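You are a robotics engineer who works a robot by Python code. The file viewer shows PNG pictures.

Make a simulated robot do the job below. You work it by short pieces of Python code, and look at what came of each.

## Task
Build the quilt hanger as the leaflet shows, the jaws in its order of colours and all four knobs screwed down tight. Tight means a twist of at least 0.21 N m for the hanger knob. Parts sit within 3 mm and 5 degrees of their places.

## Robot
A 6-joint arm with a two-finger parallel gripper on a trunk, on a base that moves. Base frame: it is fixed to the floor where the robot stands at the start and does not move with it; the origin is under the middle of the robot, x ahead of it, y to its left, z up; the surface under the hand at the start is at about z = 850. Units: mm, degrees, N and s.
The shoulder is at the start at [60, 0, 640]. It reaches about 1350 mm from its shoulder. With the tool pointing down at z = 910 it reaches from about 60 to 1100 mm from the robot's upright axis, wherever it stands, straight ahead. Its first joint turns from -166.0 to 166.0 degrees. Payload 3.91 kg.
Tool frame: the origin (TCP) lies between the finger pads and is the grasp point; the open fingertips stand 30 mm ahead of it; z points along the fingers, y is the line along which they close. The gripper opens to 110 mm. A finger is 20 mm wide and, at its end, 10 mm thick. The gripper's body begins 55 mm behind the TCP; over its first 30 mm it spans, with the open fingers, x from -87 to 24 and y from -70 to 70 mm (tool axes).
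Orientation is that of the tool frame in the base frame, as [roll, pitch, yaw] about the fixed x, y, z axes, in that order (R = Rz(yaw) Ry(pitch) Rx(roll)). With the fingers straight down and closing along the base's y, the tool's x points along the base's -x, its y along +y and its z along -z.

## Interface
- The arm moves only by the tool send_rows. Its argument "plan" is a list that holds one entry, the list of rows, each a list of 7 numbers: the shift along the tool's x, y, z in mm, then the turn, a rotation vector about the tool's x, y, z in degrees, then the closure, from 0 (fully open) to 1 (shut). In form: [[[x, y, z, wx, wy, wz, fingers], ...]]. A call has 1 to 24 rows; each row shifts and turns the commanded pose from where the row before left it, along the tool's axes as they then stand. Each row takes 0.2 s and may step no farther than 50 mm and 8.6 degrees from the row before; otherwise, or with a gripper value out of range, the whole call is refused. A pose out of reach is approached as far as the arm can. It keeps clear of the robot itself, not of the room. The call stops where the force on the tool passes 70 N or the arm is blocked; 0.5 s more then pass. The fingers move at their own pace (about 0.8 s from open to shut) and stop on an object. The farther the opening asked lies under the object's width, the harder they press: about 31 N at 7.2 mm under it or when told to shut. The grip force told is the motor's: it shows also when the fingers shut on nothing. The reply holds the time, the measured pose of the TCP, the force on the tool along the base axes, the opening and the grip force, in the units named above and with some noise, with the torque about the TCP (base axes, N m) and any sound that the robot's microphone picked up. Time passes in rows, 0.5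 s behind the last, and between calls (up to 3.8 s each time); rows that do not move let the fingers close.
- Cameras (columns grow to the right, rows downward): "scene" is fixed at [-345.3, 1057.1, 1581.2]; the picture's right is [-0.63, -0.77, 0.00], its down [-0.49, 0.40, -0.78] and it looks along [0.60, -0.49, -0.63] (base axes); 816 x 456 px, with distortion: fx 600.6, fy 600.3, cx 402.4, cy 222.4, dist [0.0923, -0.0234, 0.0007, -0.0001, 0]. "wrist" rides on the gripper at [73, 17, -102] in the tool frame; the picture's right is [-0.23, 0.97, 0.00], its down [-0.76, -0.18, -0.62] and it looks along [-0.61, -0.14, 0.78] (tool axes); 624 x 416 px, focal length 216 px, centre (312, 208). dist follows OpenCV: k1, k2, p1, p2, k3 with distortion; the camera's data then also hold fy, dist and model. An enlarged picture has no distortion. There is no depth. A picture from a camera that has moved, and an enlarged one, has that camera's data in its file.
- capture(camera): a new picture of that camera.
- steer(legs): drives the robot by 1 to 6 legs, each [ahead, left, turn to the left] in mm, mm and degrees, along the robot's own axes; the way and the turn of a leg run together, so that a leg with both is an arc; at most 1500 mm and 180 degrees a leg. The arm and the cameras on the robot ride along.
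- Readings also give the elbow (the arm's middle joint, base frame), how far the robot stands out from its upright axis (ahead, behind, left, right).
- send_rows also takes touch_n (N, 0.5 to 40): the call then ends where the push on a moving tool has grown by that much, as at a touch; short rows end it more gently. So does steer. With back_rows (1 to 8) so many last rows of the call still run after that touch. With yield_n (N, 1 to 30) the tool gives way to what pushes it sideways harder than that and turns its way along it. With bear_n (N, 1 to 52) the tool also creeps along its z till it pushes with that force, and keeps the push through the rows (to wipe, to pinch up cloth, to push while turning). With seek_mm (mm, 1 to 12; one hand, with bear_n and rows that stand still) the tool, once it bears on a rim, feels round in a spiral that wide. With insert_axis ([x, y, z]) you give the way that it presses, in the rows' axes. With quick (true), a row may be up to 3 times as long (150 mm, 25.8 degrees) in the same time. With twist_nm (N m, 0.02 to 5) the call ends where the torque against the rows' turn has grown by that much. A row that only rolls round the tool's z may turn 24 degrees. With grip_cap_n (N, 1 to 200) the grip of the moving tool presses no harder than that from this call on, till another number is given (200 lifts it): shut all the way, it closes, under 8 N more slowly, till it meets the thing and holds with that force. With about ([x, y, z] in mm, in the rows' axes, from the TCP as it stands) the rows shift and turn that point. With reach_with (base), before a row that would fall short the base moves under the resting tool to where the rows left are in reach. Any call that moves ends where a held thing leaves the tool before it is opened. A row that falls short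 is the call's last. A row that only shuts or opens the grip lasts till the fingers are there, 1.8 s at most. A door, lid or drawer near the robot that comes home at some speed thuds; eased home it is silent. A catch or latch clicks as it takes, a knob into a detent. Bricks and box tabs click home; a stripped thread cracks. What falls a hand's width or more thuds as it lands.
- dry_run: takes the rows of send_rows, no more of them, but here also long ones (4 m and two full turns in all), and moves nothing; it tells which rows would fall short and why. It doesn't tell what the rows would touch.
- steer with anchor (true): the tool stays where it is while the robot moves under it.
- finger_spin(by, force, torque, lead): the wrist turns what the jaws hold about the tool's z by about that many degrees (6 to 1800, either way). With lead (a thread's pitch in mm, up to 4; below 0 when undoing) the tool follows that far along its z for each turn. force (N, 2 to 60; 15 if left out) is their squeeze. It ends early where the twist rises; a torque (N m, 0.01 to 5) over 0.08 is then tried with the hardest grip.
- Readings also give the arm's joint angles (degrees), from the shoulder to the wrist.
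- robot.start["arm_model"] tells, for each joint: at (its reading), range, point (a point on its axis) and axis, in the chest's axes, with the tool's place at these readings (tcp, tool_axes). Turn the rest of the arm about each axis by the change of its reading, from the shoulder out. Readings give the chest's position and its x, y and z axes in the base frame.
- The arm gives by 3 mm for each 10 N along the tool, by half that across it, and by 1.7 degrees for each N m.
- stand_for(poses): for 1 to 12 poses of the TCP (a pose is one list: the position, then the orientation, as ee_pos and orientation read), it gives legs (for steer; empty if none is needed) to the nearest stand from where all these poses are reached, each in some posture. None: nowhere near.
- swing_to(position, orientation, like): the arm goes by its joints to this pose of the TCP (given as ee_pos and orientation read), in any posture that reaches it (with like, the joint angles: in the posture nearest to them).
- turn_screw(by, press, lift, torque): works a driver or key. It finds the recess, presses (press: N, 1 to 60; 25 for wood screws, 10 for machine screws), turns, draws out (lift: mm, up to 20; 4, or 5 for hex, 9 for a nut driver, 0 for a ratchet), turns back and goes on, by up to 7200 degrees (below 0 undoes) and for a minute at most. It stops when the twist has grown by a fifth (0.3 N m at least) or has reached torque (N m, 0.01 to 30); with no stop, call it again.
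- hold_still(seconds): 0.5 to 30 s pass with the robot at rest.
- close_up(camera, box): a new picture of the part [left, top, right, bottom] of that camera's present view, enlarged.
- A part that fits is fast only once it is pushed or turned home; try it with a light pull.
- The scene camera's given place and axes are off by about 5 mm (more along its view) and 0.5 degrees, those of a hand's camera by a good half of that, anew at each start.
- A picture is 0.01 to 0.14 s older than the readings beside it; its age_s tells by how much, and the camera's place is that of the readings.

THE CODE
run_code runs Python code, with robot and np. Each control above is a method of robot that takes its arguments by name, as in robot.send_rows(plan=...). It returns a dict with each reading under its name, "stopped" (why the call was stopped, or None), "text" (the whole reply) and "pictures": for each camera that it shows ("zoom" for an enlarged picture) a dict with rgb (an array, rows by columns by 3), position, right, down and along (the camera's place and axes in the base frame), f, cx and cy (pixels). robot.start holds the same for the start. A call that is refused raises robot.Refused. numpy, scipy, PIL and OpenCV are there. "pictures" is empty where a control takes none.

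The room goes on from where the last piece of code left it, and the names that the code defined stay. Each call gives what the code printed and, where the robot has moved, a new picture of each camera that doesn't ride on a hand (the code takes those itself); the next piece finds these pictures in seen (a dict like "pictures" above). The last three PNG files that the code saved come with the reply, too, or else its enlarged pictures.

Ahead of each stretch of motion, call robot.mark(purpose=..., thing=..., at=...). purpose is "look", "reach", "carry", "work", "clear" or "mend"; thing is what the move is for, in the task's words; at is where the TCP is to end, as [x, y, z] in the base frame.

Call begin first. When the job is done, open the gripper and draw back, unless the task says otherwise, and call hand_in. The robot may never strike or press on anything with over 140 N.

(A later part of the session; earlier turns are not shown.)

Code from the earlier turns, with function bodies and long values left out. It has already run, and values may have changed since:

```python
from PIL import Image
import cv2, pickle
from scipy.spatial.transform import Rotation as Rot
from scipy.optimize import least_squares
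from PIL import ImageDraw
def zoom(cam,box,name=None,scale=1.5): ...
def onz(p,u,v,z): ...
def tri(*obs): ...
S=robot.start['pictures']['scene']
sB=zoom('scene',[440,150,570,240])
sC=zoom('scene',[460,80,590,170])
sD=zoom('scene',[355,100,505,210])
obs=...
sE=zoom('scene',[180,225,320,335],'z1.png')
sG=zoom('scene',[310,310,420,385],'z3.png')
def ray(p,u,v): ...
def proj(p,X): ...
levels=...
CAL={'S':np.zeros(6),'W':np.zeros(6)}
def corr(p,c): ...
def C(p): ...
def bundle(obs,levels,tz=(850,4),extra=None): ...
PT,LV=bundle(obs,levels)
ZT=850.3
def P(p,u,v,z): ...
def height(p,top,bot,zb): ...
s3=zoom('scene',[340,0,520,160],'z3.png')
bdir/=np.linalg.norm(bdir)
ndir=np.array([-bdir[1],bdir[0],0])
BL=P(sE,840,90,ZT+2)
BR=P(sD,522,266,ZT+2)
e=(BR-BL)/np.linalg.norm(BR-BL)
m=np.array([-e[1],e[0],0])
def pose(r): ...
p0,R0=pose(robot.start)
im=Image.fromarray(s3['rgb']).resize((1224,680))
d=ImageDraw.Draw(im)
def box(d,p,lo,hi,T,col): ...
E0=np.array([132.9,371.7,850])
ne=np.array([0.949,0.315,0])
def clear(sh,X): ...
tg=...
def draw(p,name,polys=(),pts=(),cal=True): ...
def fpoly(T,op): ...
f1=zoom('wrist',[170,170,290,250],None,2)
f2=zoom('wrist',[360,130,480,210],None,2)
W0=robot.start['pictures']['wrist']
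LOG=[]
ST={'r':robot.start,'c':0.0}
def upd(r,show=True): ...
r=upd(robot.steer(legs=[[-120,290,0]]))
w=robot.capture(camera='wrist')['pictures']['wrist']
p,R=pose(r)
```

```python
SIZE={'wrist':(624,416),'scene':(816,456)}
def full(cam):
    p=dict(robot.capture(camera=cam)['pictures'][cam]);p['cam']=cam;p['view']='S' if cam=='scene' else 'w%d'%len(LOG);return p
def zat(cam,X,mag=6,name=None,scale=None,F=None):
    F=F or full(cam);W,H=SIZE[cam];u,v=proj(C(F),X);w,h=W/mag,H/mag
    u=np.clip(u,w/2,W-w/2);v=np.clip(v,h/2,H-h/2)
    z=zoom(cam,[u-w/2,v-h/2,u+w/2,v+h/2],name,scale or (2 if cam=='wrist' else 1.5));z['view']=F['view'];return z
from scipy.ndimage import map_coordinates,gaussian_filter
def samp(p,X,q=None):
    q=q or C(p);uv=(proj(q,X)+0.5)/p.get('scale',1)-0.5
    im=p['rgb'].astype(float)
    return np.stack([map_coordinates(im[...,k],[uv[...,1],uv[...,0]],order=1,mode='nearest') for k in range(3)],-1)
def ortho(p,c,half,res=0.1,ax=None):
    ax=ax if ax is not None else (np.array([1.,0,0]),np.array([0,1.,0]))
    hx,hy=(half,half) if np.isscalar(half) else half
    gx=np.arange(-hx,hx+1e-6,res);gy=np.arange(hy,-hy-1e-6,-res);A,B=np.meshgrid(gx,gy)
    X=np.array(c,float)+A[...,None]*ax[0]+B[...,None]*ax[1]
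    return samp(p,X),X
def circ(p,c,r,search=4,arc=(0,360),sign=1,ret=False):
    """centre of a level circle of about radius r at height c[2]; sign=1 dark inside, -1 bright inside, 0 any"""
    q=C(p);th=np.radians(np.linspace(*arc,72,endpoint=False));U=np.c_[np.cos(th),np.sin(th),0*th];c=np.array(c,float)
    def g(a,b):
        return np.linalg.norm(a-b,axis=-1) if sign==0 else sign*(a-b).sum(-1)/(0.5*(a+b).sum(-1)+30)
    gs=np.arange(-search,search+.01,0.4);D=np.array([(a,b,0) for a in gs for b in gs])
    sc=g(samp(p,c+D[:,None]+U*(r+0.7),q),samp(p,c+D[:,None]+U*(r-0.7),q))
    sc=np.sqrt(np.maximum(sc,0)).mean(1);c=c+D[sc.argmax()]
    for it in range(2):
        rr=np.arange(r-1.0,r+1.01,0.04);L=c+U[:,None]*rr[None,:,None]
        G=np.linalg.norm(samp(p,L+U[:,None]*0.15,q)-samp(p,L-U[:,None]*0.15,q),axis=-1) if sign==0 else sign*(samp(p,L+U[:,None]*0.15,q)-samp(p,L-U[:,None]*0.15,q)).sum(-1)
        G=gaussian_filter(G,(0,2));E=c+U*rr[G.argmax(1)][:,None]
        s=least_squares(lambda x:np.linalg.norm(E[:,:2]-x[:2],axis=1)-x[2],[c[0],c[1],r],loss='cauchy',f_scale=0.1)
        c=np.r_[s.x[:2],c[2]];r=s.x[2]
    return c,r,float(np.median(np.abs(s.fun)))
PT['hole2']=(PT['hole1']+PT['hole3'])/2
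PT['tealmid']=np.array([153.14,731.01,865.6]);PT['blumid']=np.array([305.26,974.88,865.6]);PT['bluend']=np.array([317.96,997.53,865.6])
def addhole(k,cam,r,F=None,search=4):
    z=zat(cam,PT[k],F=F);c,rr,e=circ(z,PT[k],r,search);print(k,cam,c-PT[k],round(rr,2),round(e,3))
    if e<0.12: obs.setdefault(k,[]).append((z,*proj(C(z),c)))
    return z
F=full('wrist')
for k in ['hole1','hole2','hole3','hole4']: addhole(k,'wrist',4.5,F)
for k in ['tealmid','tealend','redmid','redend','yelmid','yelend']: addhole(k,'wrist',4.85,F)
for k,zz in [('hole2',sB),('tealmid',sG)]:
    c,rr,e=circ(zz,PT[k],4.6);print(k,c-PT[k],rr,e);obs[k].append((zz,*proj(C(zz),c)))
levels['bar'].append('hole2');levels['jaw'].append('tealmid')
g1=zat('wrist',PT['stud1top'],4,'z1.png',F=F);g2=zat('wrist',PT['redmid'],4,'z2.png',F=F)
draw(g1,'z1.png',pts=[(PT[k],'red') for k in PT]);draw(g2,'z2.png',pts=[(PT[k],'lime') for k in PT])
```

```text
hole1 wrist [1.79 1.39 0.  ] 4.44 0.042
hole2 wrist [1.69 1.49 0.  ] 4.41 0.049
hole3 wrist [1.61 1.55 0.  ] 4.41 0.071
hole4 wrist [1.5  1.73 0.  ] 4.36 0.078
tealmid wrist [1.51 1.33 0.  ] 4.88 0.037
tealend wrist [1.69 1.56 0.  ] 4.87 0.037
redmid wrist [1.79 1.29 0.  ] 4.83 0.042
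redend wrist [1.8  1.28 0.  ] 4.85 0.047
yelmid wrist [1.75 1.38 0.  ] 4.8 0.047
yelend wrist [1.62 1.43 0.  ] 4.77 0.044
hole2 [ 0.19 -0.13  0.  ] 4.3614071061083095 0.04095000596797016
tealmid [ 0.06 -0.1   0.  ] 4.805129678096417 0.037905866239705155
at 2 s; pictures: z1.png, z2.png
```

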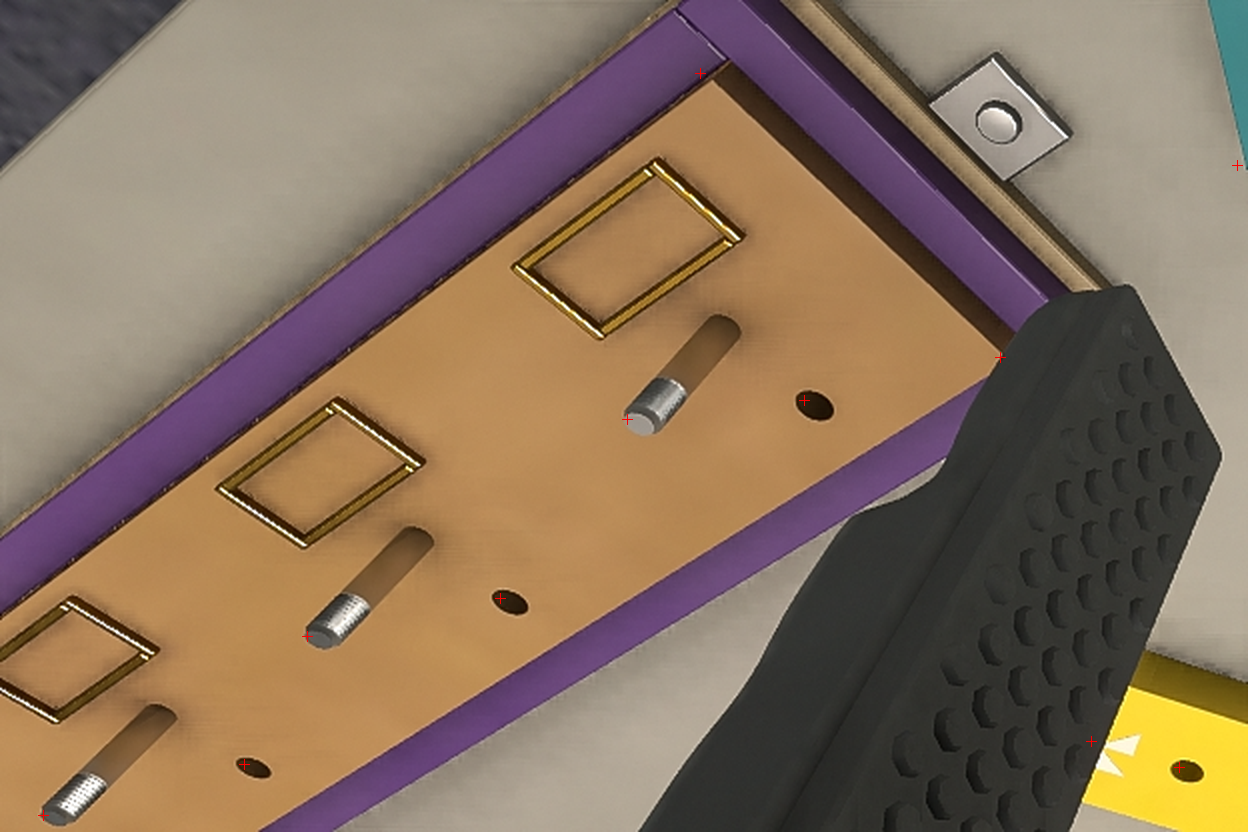

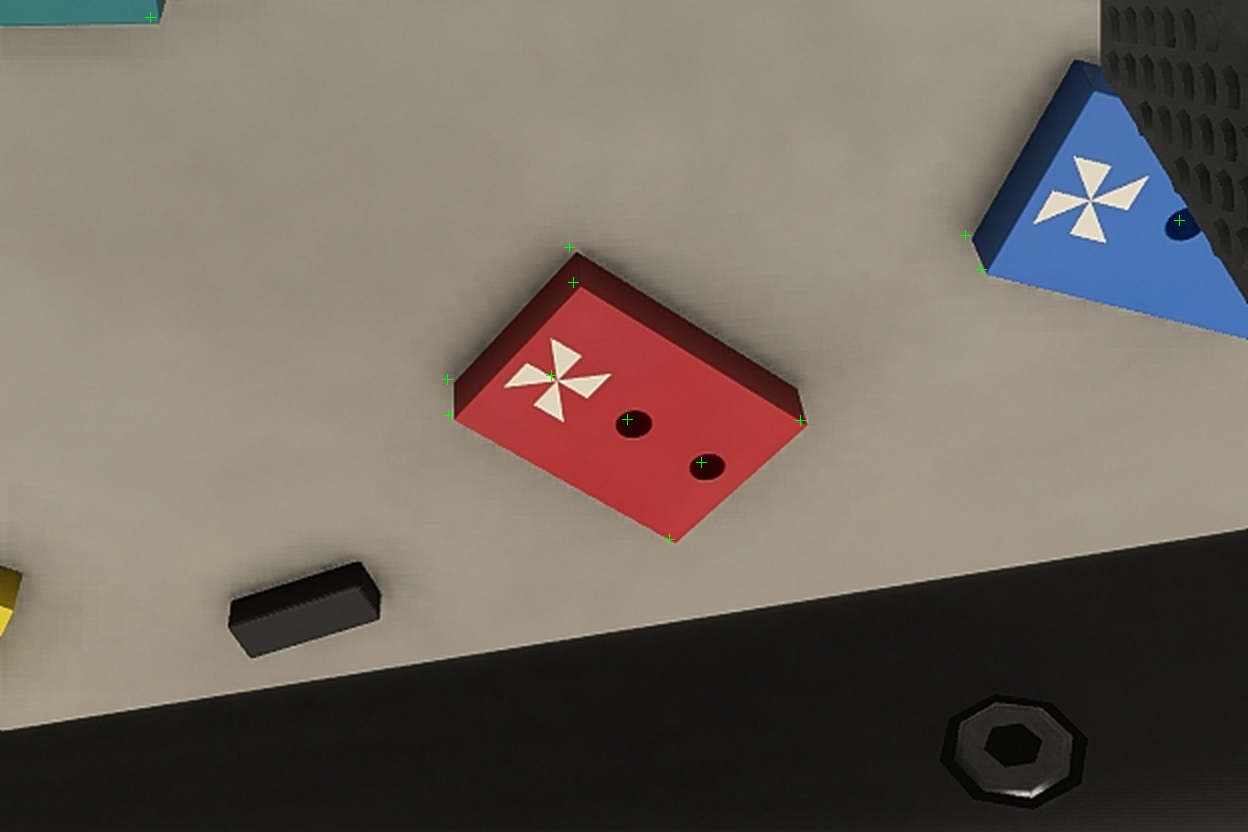

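```python
def Rdown(yaw): return Rot.from_euler('xyz',[180,0,yaw],degrees=True).as_matrix()
def clo(op): return float(np.clip(1-op/110.0,0,1))
def smooth(t): t=np.clip(t,0,1);return t*t*(3-2*t)
def curve(pts,rad):
    """polyline with rounded corners, densely sampled"""
    pts=[np.array(p,float) for p in pts];out=[pts[0]]
    for i in range(1,len(pts)-1):
        a,b,c=pts[i-1:i+2];la,lc=np.linalg.norm(b-a),np.linalg.norm(c-b)
        ri=rad[i-1] if not np.isscalar(rad) else rad
        ra,rc=(ri,ri) if np.isscalar(ri) else ri
        ra=min(ra,la*(1 if i==1 else .5));rc=min(rc,lc*(1 if i==len(pts)-2 else .5))
        A=b+(a-b)/la*ra;Cc=b+(c-b)/lc*rc
        for t in np.linspace(0,1,25): out.append((1-t)**2*A+2*t*(1-t)*b+t*t*Cc)
    out.append(pts[-1]);return np.array(out)
def mkrows(p0,R0,Ps,Rs,cs):
    rows=[];p,R=p0,R0
    for q,Q,c in zip(Ps,Rs,cs):
        rows.append([*map(float,R.T@(q-p)),*map(float,Rot.from_matrix(R.T@Q).as_rotvec(degrees=True)),float(c)]);p,R=q,Q
    return rows
def plan(p0,R0,pts,R1,c0,c1,rad=40,vmax=44,rot=(0.1,0.9),fin=(0.2,0.8),nmin=3,acc=14):
    Cv=curve([p0]+list(pts),rad);s=np.r_[0,np.cumsum(np.linalg.norm(np.diff(Cv,axis=0),axis=1))];L=s[-1]
    w=Rot.from_matrix(R0.T@R1).as_rotvec()
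    for N in range(nmin,60):
        k=np.arange(1,N+1);v=np.minimum(np.minimum((k-0.4)*acc,(N+0.6-k)*acc),vmax)
        if v.sum()<L: continue
        S_=np.cumsum(v)/v.sum()*L
        u=np.clip((k/N-rot[0])/(rot[1]-rot[0]),0,1);u=0.5*u+0.5*smooth(u)
        if np.degrees(np.linalg.norm(w))*np.diff(np.r_[0,u]).max()>8.4: continue
        break
    Ps=np.stack([np.interp(S_,s,Cv[:,i]) for i in range(3)],1)
    Rs=[R0@Rot.from_rotvec(w*a).as_matrix() for a in u]
    cs=c0+(c1-c0)*np.clip((k/N-fin[0])/(fin[1]-fin[0]),0,1)
    return Ps,Rs,cs
CMD={'p':pose(ST['r'])[0],'R':pose(ST['r'])[1]}
MOUNT=[]
def send(Ps,Rs,cs,**kw):
    rows=mkrows(CMD['p'],CMD['R'],Ps,Rs,cs)
    assert len(rows)<=24,len(rows)
    r=upd(robot.send_rows(plan=[rows],**kw));ST['c']=cs[-1]
    CMD['p'],CMD['R']=np.array(Ps[-1],float),Rs[-1]
    p,R=pose(r);print('  rows',len(rows),'meas-cmd',p-CMD['p'],Rot.from_matrix(R@CMD['R'].T).as_rotvec(degrees=True))
    ex=[l for l in r['text'].split('\n') if l.split(':')[0] not in('t','ee_pos','orientation','contact_force','ft_torque','opening','grip_force','joint angles','elbow','robot x, y, heading','stands out','chest position','chest axes')]
    if ex: print('  ',ex)
    return r
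def go(pts,R1=None,op=None,kw={},**k):
    R1=CMD['R'] if R1 is None else R1
    return send(*plan(CMD['p'],CMD['R'],pts,R1,ST['c'],ST['c'] if op is None else clo(op),**k),**kw)
def look():
    F=full('wrist');p,R=pose(ST['r']);Rc=np.array([F['right'],F['down'],F['along']]).T
    MOUNT.append((R.T@(F['position']-p),R.T@Rc,len(LOG)));print('  mount',MOUNT[-1][0],Rot.from_matrix(MOUNT[-1][1]@MOUNT[0][1].T).as_rotvec(degrees=True));return F
F=look()
def padpose(p,c):
    Q=np.array([P(p,*q,861.0) for q in c]);E=Q-np.roll(Q,1,0);L=np.linalg.norm(E,axis=1);i=L.argmax();d=E[i]-E[(i+2)%4]
    a=(np.degrees(np.arctan2(d[1],d[0]))-90+90)%180-90
    return Q.mean(0)+[1.7,1.4,0],180+a
PADS={n:padpose(p,c) for n,p,c in [('A',sE,[(738,254),(854,177),(887,197),(773,276)]),('B',sE,[(236,314),(386,256),(403,285),(253,344)]),('C',sB,[(255,130),(375,86),(405,106),(285,153)]),('D',sC,[(262,507),(313,505),(339,581),(285,584)])]}
print(PADS)
X,yaw=PADS['A'];H=np.r_[X[:2],920]
robot.mark(purpose='reach',thing='pad',at=[X[0],X[1],884])
r=go([H+[0,0,70],H],Rdown(yaw),op=62,rad=[(150,60)])
F=look()
z=zat('wrist',X,4,'z1.png',F=F)
Image.fromarray(F['rgb']).resize((1248,832),Image.LANCZOS).save('z2.png')
```

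```text
mount [  72.79   17.83 -102.28] [-0. -0.  0.]
{'A': (array([395.74, 726.48, 861.  ]), np.float64(190.84168966556018)), 'B': (array([455.27, 849.42, 861.  ]), np.float64(174.49353099173032)), 'C': (array([413.96, 261.79, 861.  ]), np.float64(174.08505614582077)), 'D': (array([430.83, 197.31, 861.  ]), np.float64(235.02117673408162))}
t 5.5 pos [395.0, 728.8, 920.6] ori [-179.9, 0.0, -169.3] F [0.2, -0.1, -0.7] T [0.0, 0.02, 0.0] op 62.1 gf 0.1 stop: None
  rows 12 meas-cmd [-0.74  2.32  0.6 ] [-0.1  -0.02 -0.14]
   ["joints allow a turn about the tool's z of: [140.0, -200.0]"]
  mount [  72.12   15.08 -102.73] [-0.02  0.02  0.01]
at 6 s; pictures: scene, z1.png, z2.png
```

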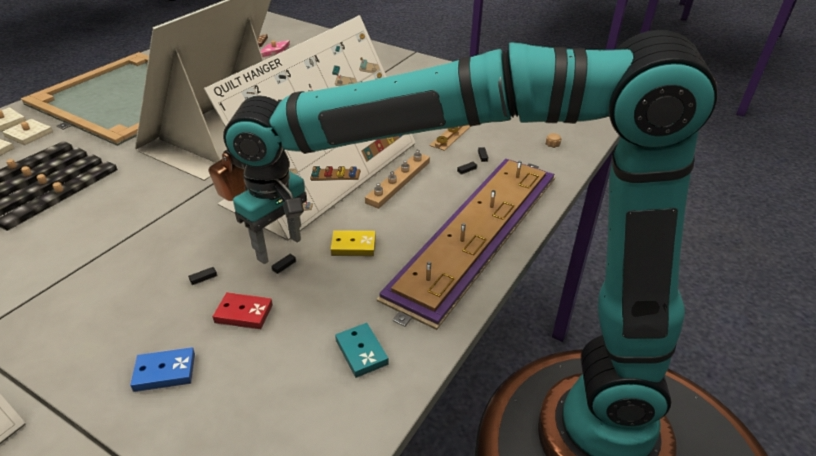

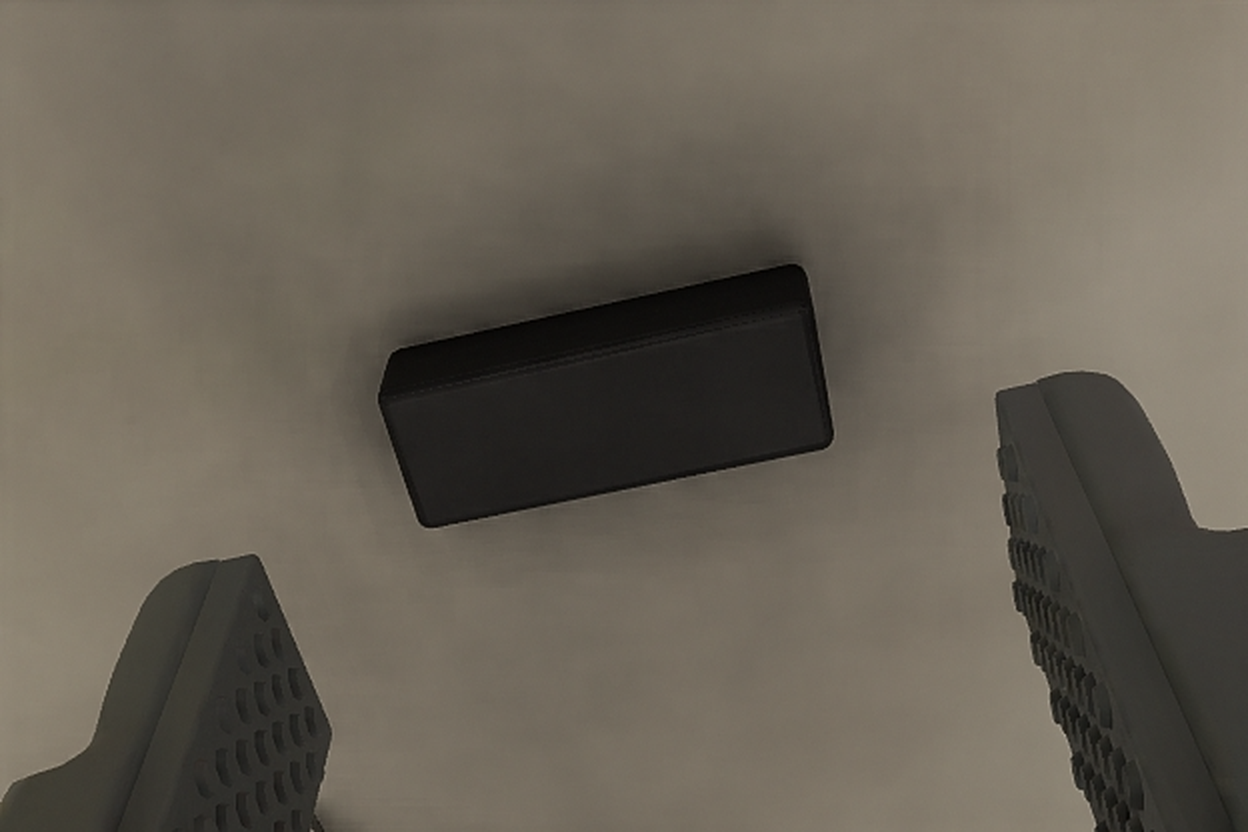

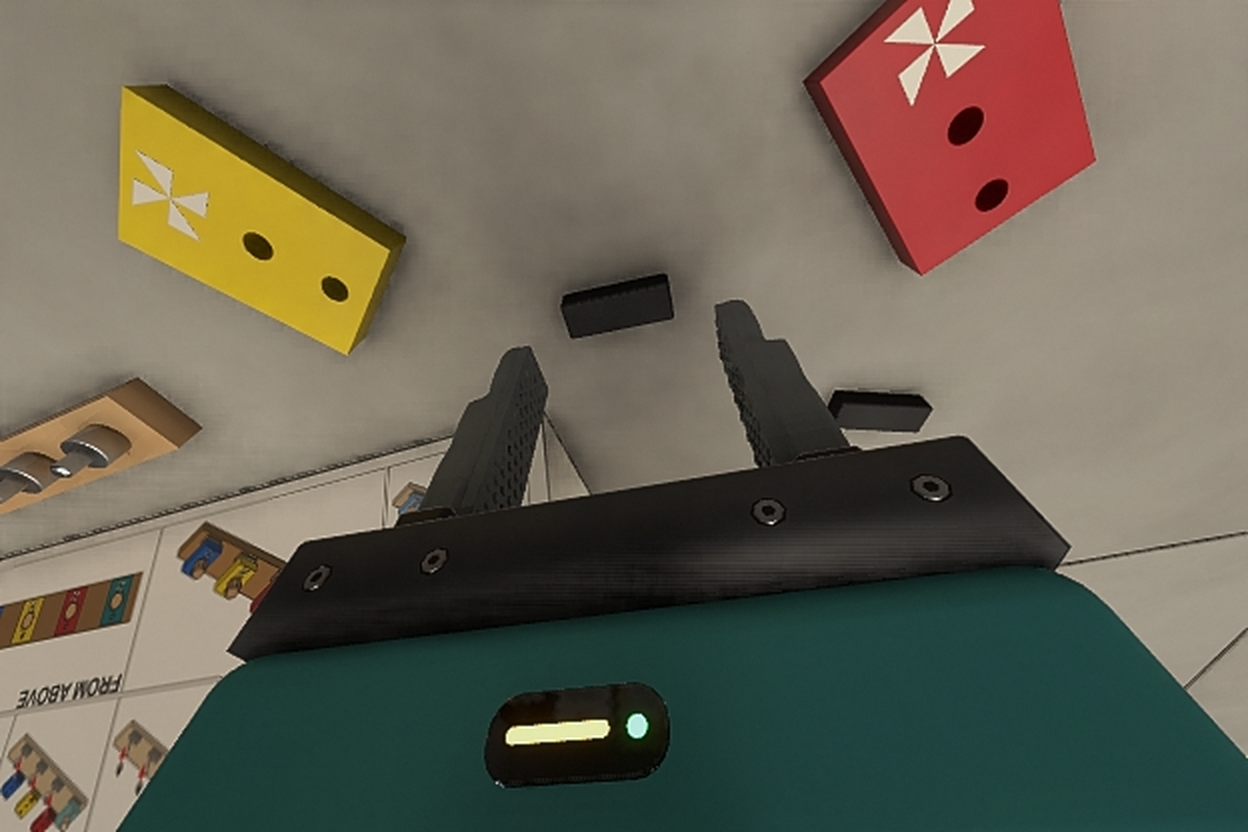

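```python
zA=z
for k in ['redmid','redend','yelmid','yelend']: addhole(k,'wrist',4.85,F)
Mp=np.array([73,17,-102.3])
def MR():
    U,_,Vt=np.linalg.svd(sum(m[1] for m in MOUNT));return U@Vt
def toolcam(p,c=None):
    q=dict(p);q['position']=Mp;q['right'],q['down'],q['along']=MR().T
    return corr(q,CAL['W'] if c is None else c)
FING=[(f1,(10,-55.05,30),(655,98)),(f1,(-10,-55.05,30),(778,325)),(f2,(10,55.05,30),(366,148)),(f2,(-10,55.05,30),(366,427)),
      (zA,(10,-31.05,30),(258,552)),(zA,(-10,-31.05,30),(333,735)),(zA,(10,31.05,30),(995,392))]
def bundle(obs,levels,vs=0.8,verbose=True):
    names=[k for k in obs if len(obs[k])>1]; L=list(levels)
    views=sorted({p['view'] for k in names for p,_,_ in obs[k]}-{'S'})
    X0=np.array([PT[k] if k in PT else tri(*[(C(p),u,v) for p,u,v in obs[k]])[0] for k in names])
    nL,nV=len(L),len(views)
    x0=np.r_[CAL['S'],CAL['W'],[np.mean([X0[names.index(k)][2] for k in levels[l]]) for l in L],np.zeros(6*nV),X0.ravel()]
    def f(x):
        r=[x[:3]/[4,4,7],x[3:6]/0.45,x[6:9]/2.5,x[9:12]/0.3]
        Z=x[12:12+nL];V=x[12+nL:12+nL+6*nV].reshape(-1,6);X=x[12+nL+6*nV:].reshape(-1,3);cc={}
        r.append((V/[vs,vs,vs,.04,.04,.04]).ravel())
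        for k,P_ in zip(names,X):
            for p,u,v in obs[k]:
                if id(p) not in cc:
                    if p['view']=='S': q=corr(p,x[:6])
                    else:
                        vv=V[views.index(p['view'])];q=corr(p,x[6:12]+np.r_[0,0,0,vv[3:]]);q['position']=q['position']+vv[:3]
                    cc[id(p)]=q
                r.append((proj(cc[id(p)],P_)-[u,v])/(4 if k.startswith('knob') else 1.2))
        for l,z in zip(L,Z): r.append([(X[names.index(k)][2]-z)/0.15 for k in levels[l]])
        r.append([(Z[L.index('table')]-850)/5])
        for p,T,uv in FING: r.append((proj(toolcam(p,x[6:12]),T)-uv)/5)
        return np.concatenate(r)
    s=least_squares(f,x0,loss='soft_l1',max_nfev=30);x=s.x;cov=np.linalg.inv(s.jac.T@s.jac)
    print('cost',s.cost,'S',x[:6],'W',x[6:12]);print('sd',np.sqrt(np.diag(cov))[:12+nL]);print(dict(zip(L,map(float,x[12:12+nL].round(1)))))
    print(dict(zip(views,x[12+nL:12+nL+6*nV].reshape(-1,6))))
    CAL['S']=x[:6].copy();CAL['W']=x[6:12].copy()
    print('fing',[(proj(toolcam(p),T)-uv).round(0) for p,T,uv in FING])
    PT.update(dict(zip(names,x[12+nL+6*nV:].reshape(-1,3))));LV.update(dict(zip(L,x[12:12+nL])))
bundle(obs,levels)
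```

```text
redmid wrist [ 1.67 -0.9   0.  ] 4.9 0.034
redend wrist [ 1.6  -0.89  0.  ] 4.89 0.04
yelmid wrist [ 1.75 -0.53  0.  ] 4.81 0.036
yelend wrist [ 1.58 -0.56  0.  ] 4.82 0.038
cost 16.945539090156842 S [-1.84 -3.61 -2.59  0.14 -0.07 -0.33] W [ 0.02 -1.29  1.52  0.04 -0.19  0.36]
sd [1.85 1.57 2.1  0.08 0.11 0.1  0.28 0.29 0.43 0.08 0.09 0.11 0.99 0.99 0.96 1.02 1.42 2.88]
{'bar': 872.1, 'stud': 911.2, 'jaw': 864.2, 'table': 848.9, 'pin': 887.6, 'knob': 867.9}
{'w0': array([ 0.58, -0.02,  0.03, -0.01,  0.  ,  0.01]), 'w1': array([-0.32, -0.39,  0.03,  0.01, -0.01, -0.01]), 'w2': array([-0.26,  0.38, -0.13,  0.  ,  0.  ,  0.01])}
fing [array([-1., -1.]), array([2., 4.]), array([-0., -5.]), array([-0.,  4.]), array([ 1., -2.]), array([5., 2.]), array([-6., -2.])]
at 6 s; pictures: 059_zoom.png, 060_zoom.png, 061_zoom.png
```

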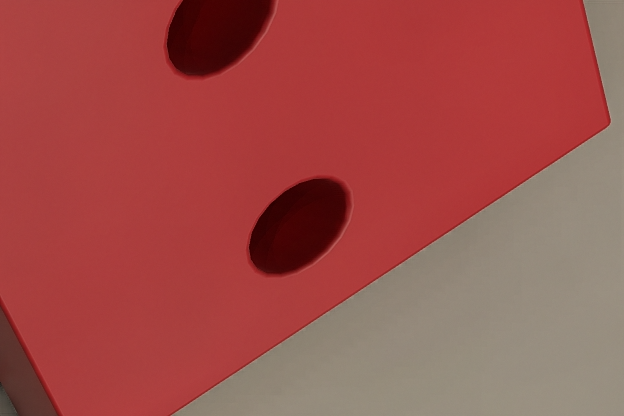

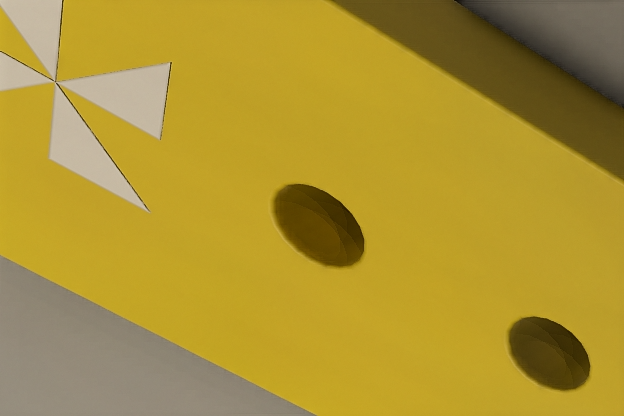

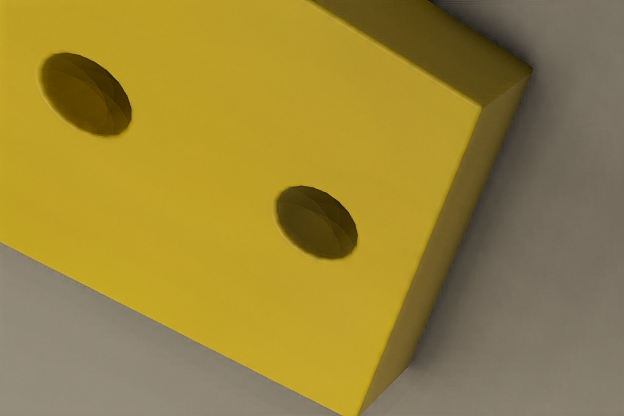

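```python
def tcp(F):
    R=np.array([F['right'],F['down'],F['along']],float).T@MR().T;U,_,Vt=np.linalg.svd(R);R=U@Vt
    return np.array(F['position'])-R@Mp,R
def yawof(R): return np.degrees(np.arctan2(R[1,0],R[0,0]))%360
ZT=LV['table'];ZB=LV['bar']
_sph=np.array([(np.cos(a)*np.cos(b),np.sin(a)*np.cos(b),np.sin(b)) for a in np.radians(np.arange(0,360,22.5)) for b in np.radians([-90,-60,-30,0,30,60,90])])
def rbox(L,W,H,r=1.0):
    return np.array([np.array([sx*(W/2-r),sy*(L/2-r),H/2+sz*(H/2-r)])+r*_sph for sx in(1,-1) for sy in(1,-1) for sz in(1,-1)]).reshape(-1,3)
def Rz(a): return Rot.from_euler('z',a,degrees=True).as_matrix()
TH=np.radians(np.arange(0,360,5));DIRS=np.c_[np.cos(TH),np.sin(TH)]
def maskpts(z,X,fn):
    s=z['scale'];im=cv2.resize(z['rgb'],None,fx=s,fy=s,interpolation=cv2.INTER_CUBIC).astype(float)
    m=cv2.morphologyEx(fn(im).astype(np.uint8),cv2.MORPH_OPEN,np.ones((5,5),np.uint8))
    n,lab=cv2.connectedComponents(m);u,v=proj(C(z),X);l=lab[int(v),int(u)];assert l>0
    cs,_=cv2.findContours((lab==l).astype(np.uint8),cv2.RETR_EXTERNAL,cv2.CHAIN_APPROX_NONE)
    return max(cs,key=len)[:,0].astype(float)
def fitpad(z,X,yaw,dims=None,zb=None,name='z1.png'):
    zb=ZT if zb is None else zb
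    pts=maskpts(z,X,lambda im:(im.max(-1)<62)&(im[...,0]-im[...,2]<7)|(im.max(-1)<28));h=(pts@DIRS.T).max(0)+0.5;q=C(z)
    def mod(x): return rbox(*(dims if dims is not None else x[3:6]))@Rz(x[2]).T+[x[0],x[1],zb]
    s=least_squares(lambda x:(proj(q,mod(x))@DIRS.T).max(0)-h,[X[0],X[1],yaw]+([] if dims is not None else [44,15,11]),loss='soft_l1')
    hull=cv2.convexHull(proj(q,mod(s.x)).astype(np.float32),returnPoints=False)[:,0]
    draw(z,name,[(mod(s.x)[np.r_[hull,hull[0]]],'red')])
    print('pad',s.x,'rms',np.sqrt(np.mean(s.fun**2)).round(2));return s.x
pc,Rc=tcp(F);print('tcp',pc,yawof(Rc),'cmd',CMD['p'])
x=fitpad(zA,X,yaw)
for k in ['stud1top','hole1','hole4','stud4top','pin1','tealmid']: print(k,PT[k])
```

```text
tcp [396.2  727.08 921.02] 190.69257208017893 cmd [395.74 726.48 920.  ]
pad [396.14 723.71 189.77  43.61  15.51  11.6 ] rms 0.47
stud1top [190.92 563.85 911.15]
hole1 [215.76 571.99 872.11]
hole4 [328.39 229.2  872.07]
stud4top [303.15 221.85 911.15]
pin1 [447.44 473.81 887.63]
tealmid [154.42 730.77 864.24]
at 6 s; pictures: z1.png
```

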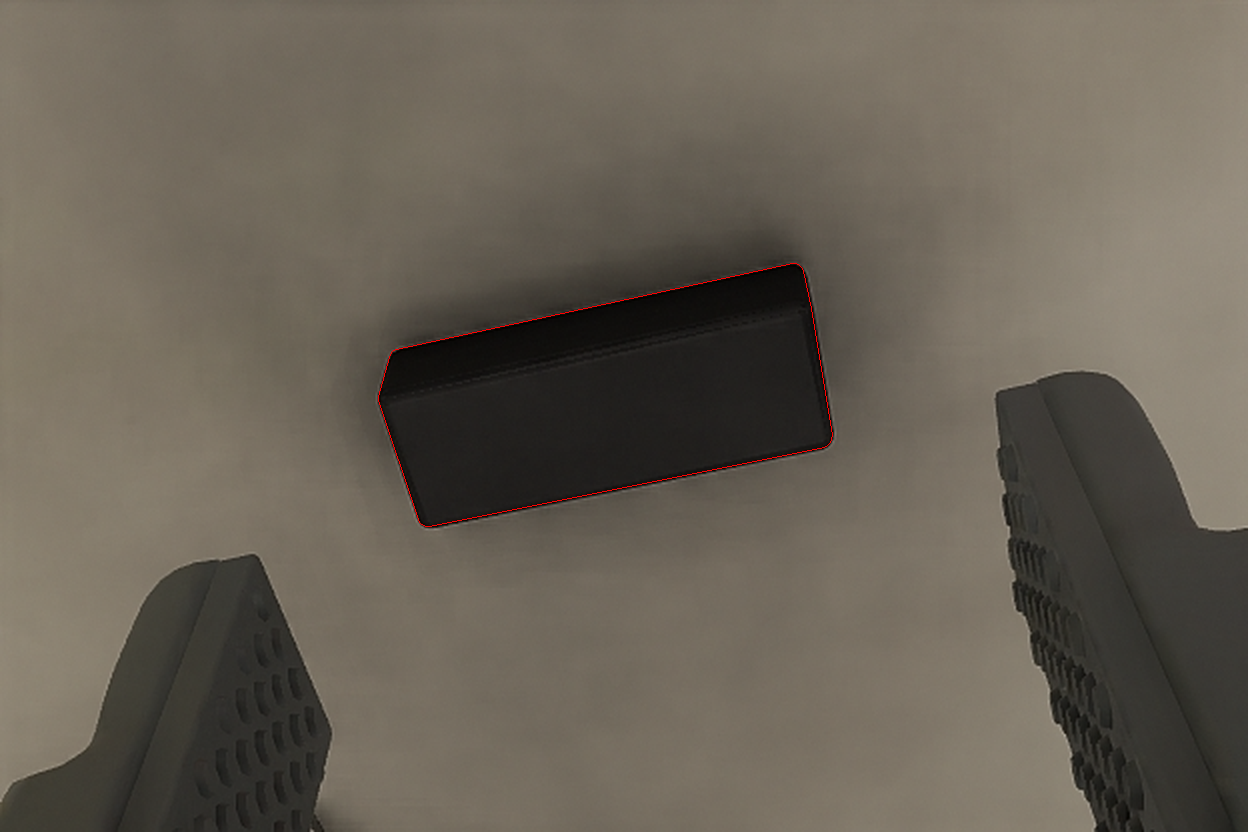

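```python
PADD=(43.6,15.5,11.6)
def sync(F): CMD['p'],CMD['R']=tcp(F)
def bar():
    global bdir,ndir,YB,STUD,HOLE,FRAME
    bdir=PT['hole4']-PT['hole1']+PT['stud4top']-PT['stud1top'];bdir[2]=0;bdir/=np.linalg.norm(bdir);ndir=np.array([-bdir[1],bdir[0],0])
    YB=180+np.degrees(np.arctan2(ndir[1],ndir[0]))
    HOLE=[PT['hole1']+(PT['hole4']-PT['hole1'])*i/3 for i in range(4)]
    STUD=[h-26.1*ndir for h in HOLE];FRAME=[s-24.9*ndir for s in STUD]
bar();print(YB,STUD,FRAME)
def descend_grip(G,R,c=1.0,**kw):
    Ps,Rs,cs=plan(CMD['p'],CMD['R'],[np.r_[G[:2],G[2]+0.45*(CMD['p'][2]-G[2])],G],R,ST['c'],ST['c'],rad=15,rot=(0,0.6),acc=8,nmin=4)
    Ps=list(Ps)+[G,G];Rs=list(Rs)+[R,R];cs=list(cs)+[ST['c'],c]
    return send(Ps,Rs,cs,**kw)
sync(F)
G=np.array([x[0],x[1],ZT+34])
robot.mark(purpose='reach',thing='pad',at=list(map(float,G)))
r=descend_grip(G,Rdown(x[2]))
F=look();print(tcp(F)[0]-G)
zg=zat('wrist',G-[0,0,25],4,'z1.png',F=F)
assert 38<r['opening']<46
T=np.r_[FRAME[0][:2],ZB+34]
robot.mark(purpose='carry',thing='pad',at=list(map(float,T)))
r=go([np.r_[G[:2],975],np.r_[T[:2],975],T+[0,0,28]],Rdown(YB),rad=[(65,70),(45,35)])
F=look();print(tcp(F)[0]-CMD['p'])
z=zat('wrist',FRAME[0]+[0,0,12],3.5,'z2.png',F=F)
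Image.fromarray(F['rgb']).resize((1248,832),Image.LANCZOS).save('z3.png')
```

```text
198.1782341021887 [array([190.97, 563.85, 872.11]), array([228.51, 449.58, 872.1 ]), array([266.05, 335.32, 872.08]), array([303.59, 221.06, 872.07])] [array([167.31, 556.08, 872.11]), array([204.85, 441.82, 872.1 ]), array([242.39, 327.55, 872.08]), array([279.94, 213.29, 872.07])]
t 7.4 pos [395.2, 718.5, 892.9] ori [-179.9, 0.2, -169.9] F [-1.0, -9.6, 25.3] T [-0.28, 0.05, 0.03] op 0.0 gf 21.9 stop: None
  rows 7 meas-cmd [-0.94 -5.21  9.99] [-0.06 -0.21  0.32]
   ['mean force: [-0.21, -0.14, 23.44]', "joints allow a turn about the tool's z of: [130.0, -200.0]"]
  mount [  72.84   16.01 -102.38] [-0.27  0.02  0.01]
[-0.67 -5.86 10.02]
Traceback (most recent call last):
  File "code17", line 21, in <module>
    assert 38<r['opening']<46
           ^^^^^^^^^^^^^^^^^^
AssertionError
at 7 s; pictures: scene, z1.png
```

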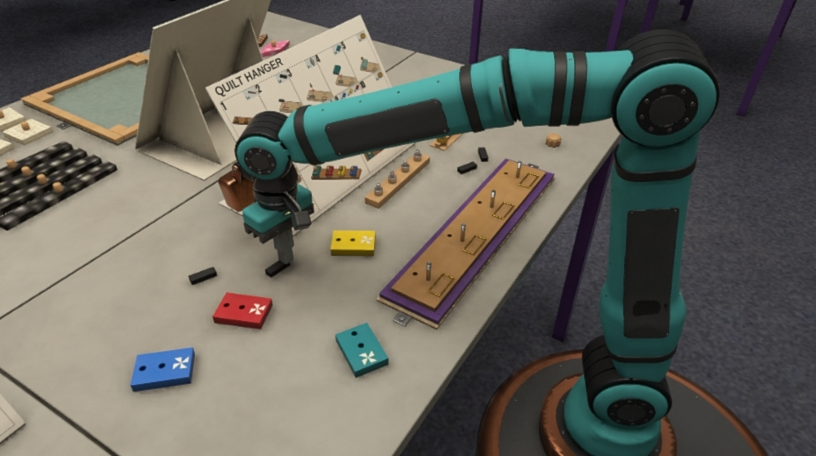

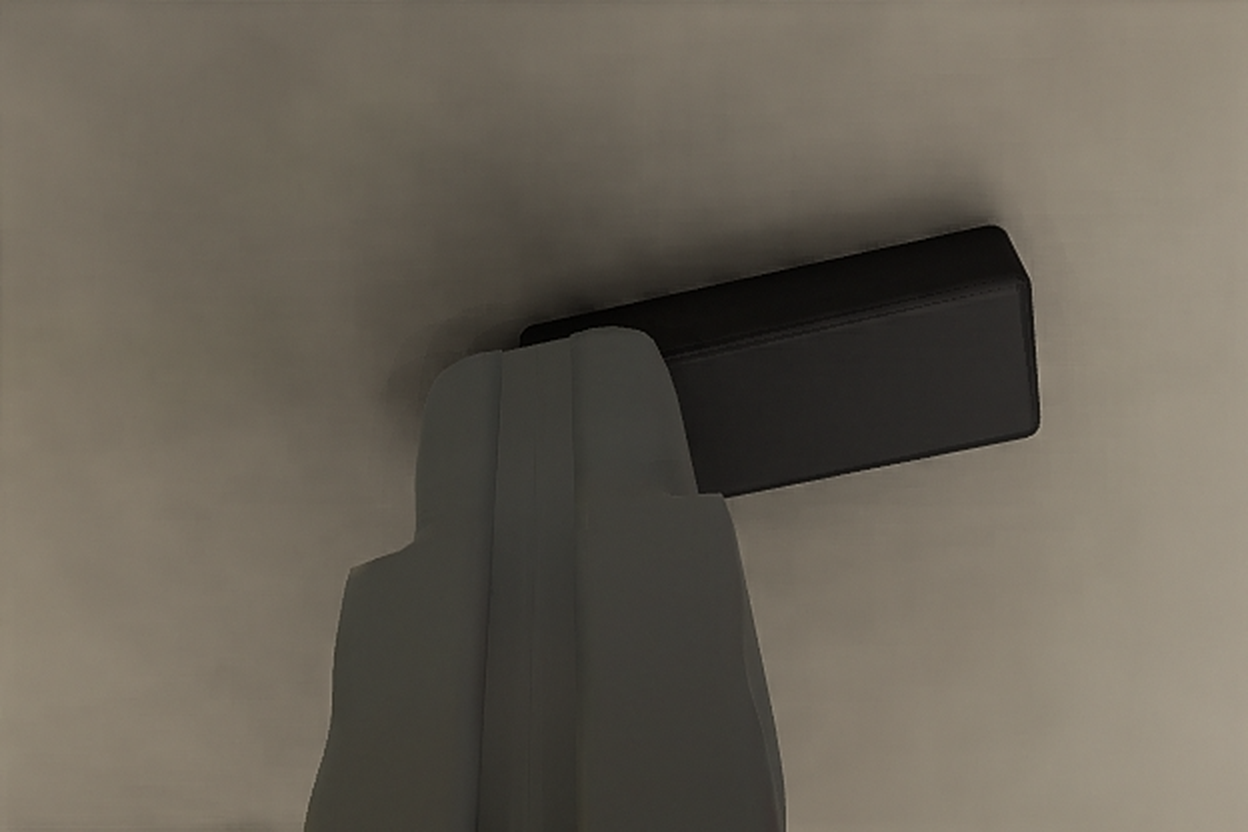

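```python
print(LOG[-1]['text']);print(LOG[-2]['text'])
Ps,Rs,cs=plan(pc,Rc,[np.r_[G[:2],G[2]+0.45*(pc[2]-G[2])],G],Rdown(x[2]),clo(62),clo(62),rad=15,rot=(0,0.6),acc=8,nmin=4)
print(np.array(mkrows(pc,Rc,Ps,Rs,cs)))
zs=zat('scene',G-[0,0,15],8,'z2.png')
T_=tcp(F)
padm=lambda x,zb:rbox(*PADD)@Rz(x[2]).T+[x[0],x[1],zb]
def hullp(z,M):
    h=cv2.convexHull(proj(C(z),M).astype(np.float32),returnPoints=False)[:,0];return M[np.r_[h,h[0]]]
draw(zs,'z2.png',fpoly(T_,0)+[(hullp(zs,padm(x,ZT)),'lime')])
draw(zg,'z1.png',fpoly(T_,0)+[(hullp(zg,padm(x,ZT)),'lime')])
zat('scene',G+[30,0,90],3,'z3.png');
```

```text
t: 7.4
ee_pos: [395.2, 718.5, 892.9]
orientation: [-179.9, 0.2, -169.9]
contact_force: [-1.0, -9.6, 25.3]
mean force: [-0.21, -0.14, 23.44]
ft_torque: [-0.28, 0.05, 0.03]
opening: 0.0
grip_force: 21.9
joint angles: [-43.6, 4.5, 0.0, 103.9, -0.2, 71.4, 33.4]
elbow: [3.8, 351.2, 1224.9]
joints allow a turn about the tool's z of: [130.0, -200.0]
robot x, y, heading: [-125.2, 287.4, -0.1]
stands out: [645.0, 305.0, 499.0, 305.0]
chest position: [-60.6, 288.3, 639.1]
chest axes: [[1.0, -0.0012, -0.0016], [0.0012, 1.0, -0.0001], [0.0016, 0.0001, 1.0]]
t: 5.5
ee_pos: [395.0, 728.8, 920.6]
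orientation: [-179.9, 0.0, -169.3]
contact_force: [0.2, -0.1, -0.7]
ft_torque: [0.0, 0.02, 0.0]
opening: 62.1
grip_force: 0.1
joint angles: [-44.0, 4.4, 0.0, 100.9, -0.2, 74.7, 33.3]
elbow: [5.4, 351.8, 1224.9]
joints allow a turn about the tool's z of: [140.0, -200.0]
robot x, y, heading: [-125.2, 287.7, -0.0]
stands out: [646.0, 305.0, 507.0, 305.0]
chest position: [-60.2, 289.4, 640.3]
chest axes: [[1.0, -0.0004, -0.0027], [0.0004, 1.0, -0.0017], [0.0027, 0.0017, 1.0]]
[[ 0.11 -0.51  3.24 -0.03 -0.    0.27  0.44]
 [ 0.26 -1.27  8.66 -0.04 -0.    0.37  0.44]
 [ 0.25 -1.26 14.17 -0.03 -0.    0.27  0.44]
 [ 0.05 -0.25  8.75  0.    0.    0.    0.44]
 [ 0.   -0.    3.28  0.    0.    0.    0.44]]
at 7 s; pictures: z2.png, z1.png, z3.png
```

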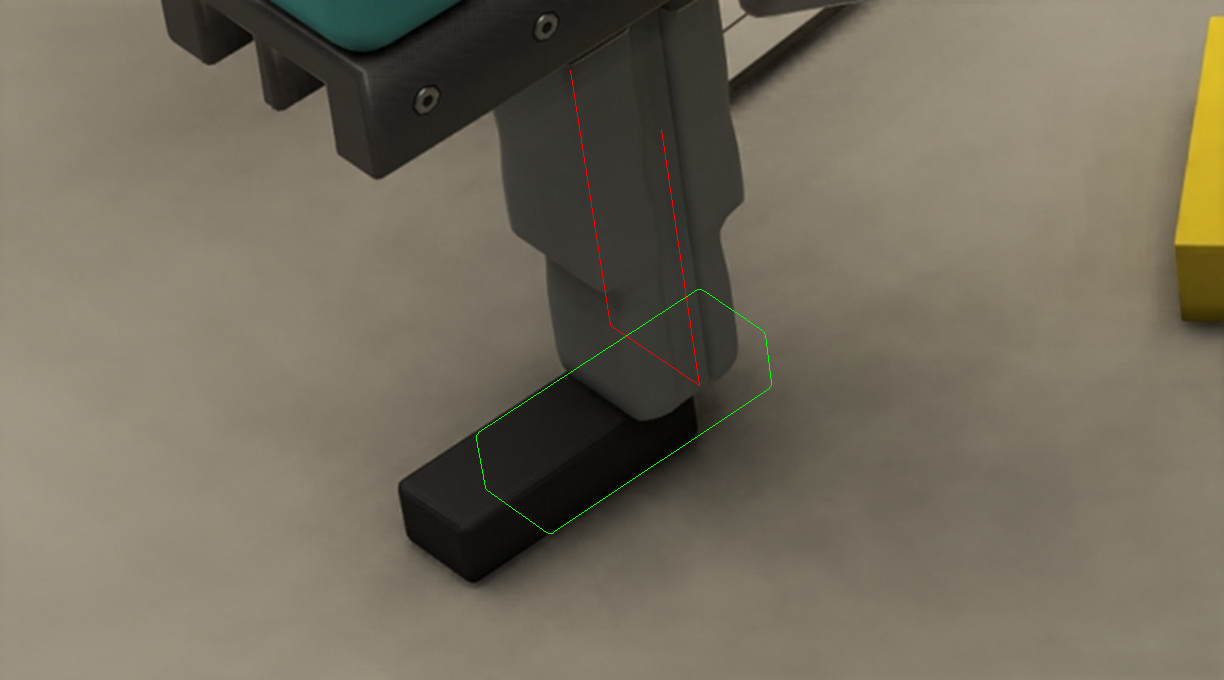

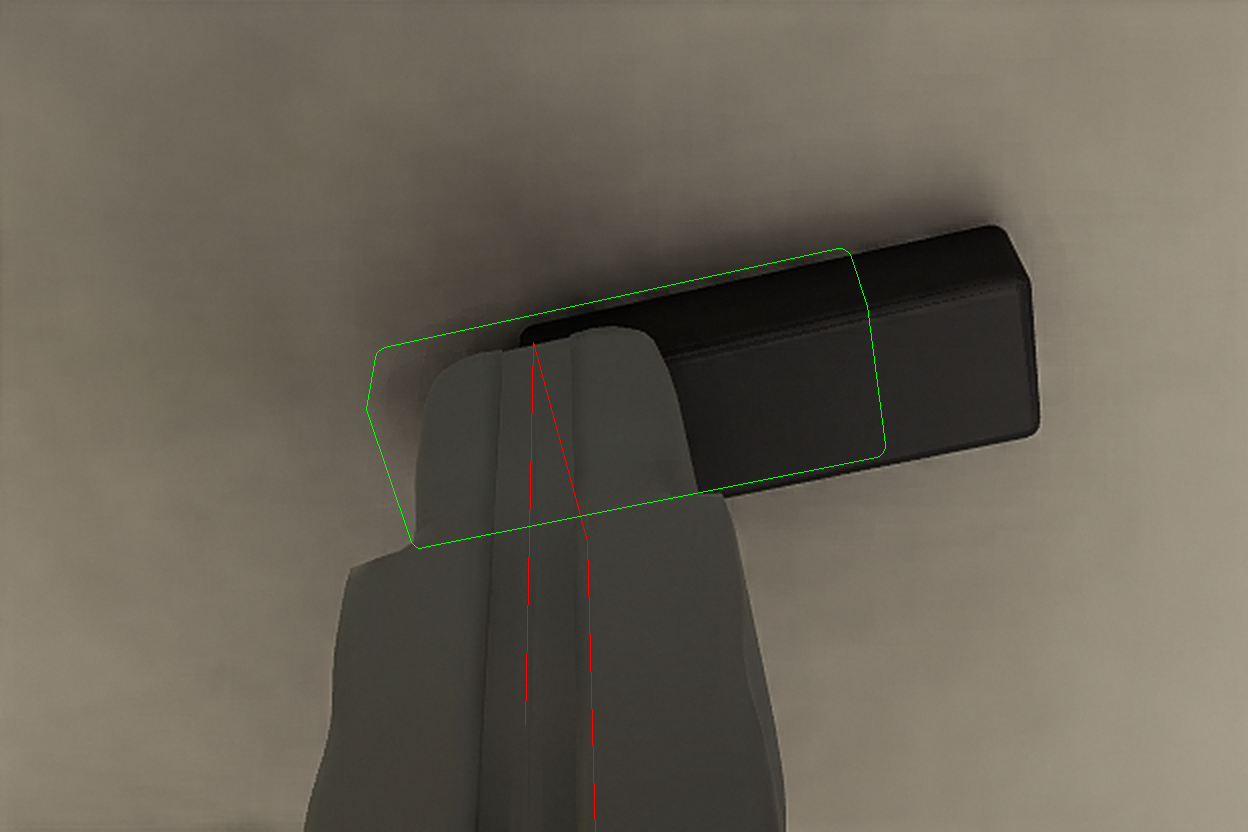

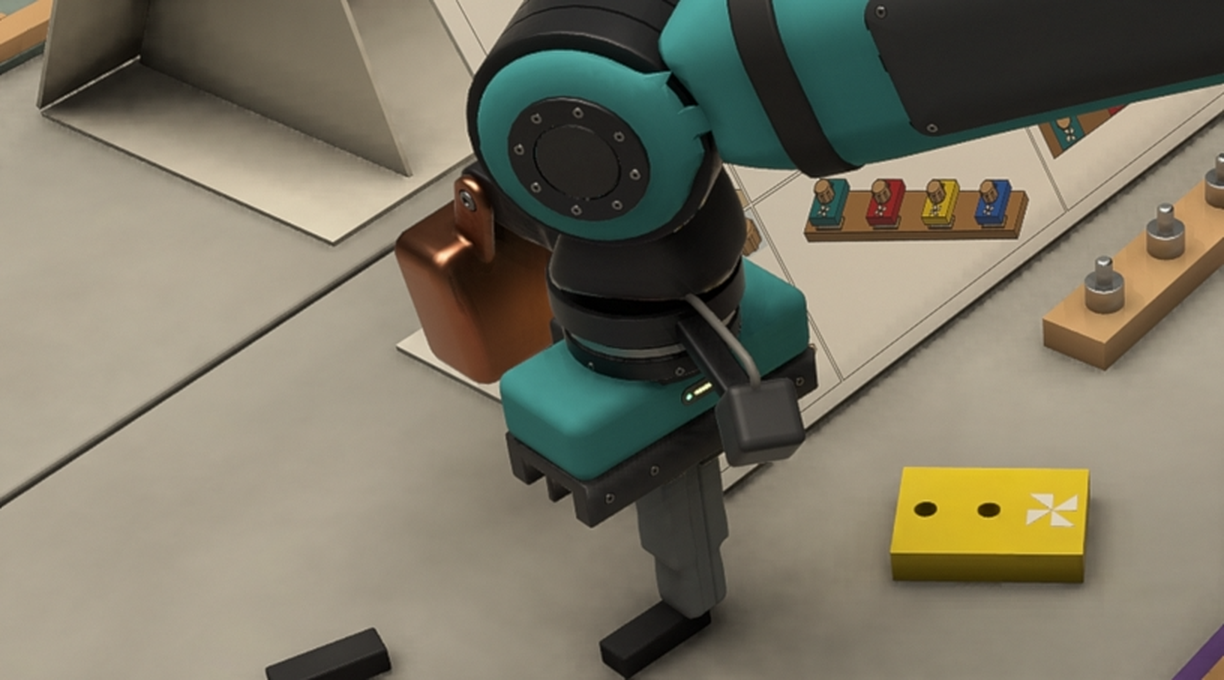

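```python
print(ST['c'],CMD['p'])
robot.mark(purpose='mend',thing='pad',at=[393.7,737.3,908])
X=np.array([x[0],x[1],ZT+11.6])+Rdown(x[2])[:,1]*13.5
p=CMD['p'];R=CMD['R']
Ps=[p+[0,0,5],p+[0,0,13],p+[0,0,20],np.r_[(p[:2]*2+X[:2])/3,p[2]+24],np.r_[(p[:2]+X[:2]*3)/4,p[2]+25],np.r_[X[:2],p[2]+25]]
r=send(Ps,[R]*6,[1,1,1,clo(66),clo(66),clo(66)])
F=look();print(tcp(F)[0]-CMD['p'])
z=zat('wrist',X,4,F=F);xx=fitpad(z,X,x[2])
```

```text
1.0 [396.14 723.71 882.91]
t 9.0 pos [393.6, 734.9, 906.6] ori [-179.8, 0.3, -169.8] F [0.0, 0.0, 0.2] T [-0.01, 0.02, 0.01] op 65.6 gf 0.1 stop: None
  rows 6 meas-cmd [-0.25 -2.11 -1.31] [-0.14 -0.33  0.42]
   ["joints allow a turn about the tool's z of: [130.0, -200.0]"]
  mount [  74.87   17.57 -104.36] [-0.23  0.01  0.11]
[-2.24 -1.8   0.71]
pad [393.6  739.37 189.96  43.72  15.52  11.6 ] rms 0.52
at 9 s; pictures: scene, z1.png
```

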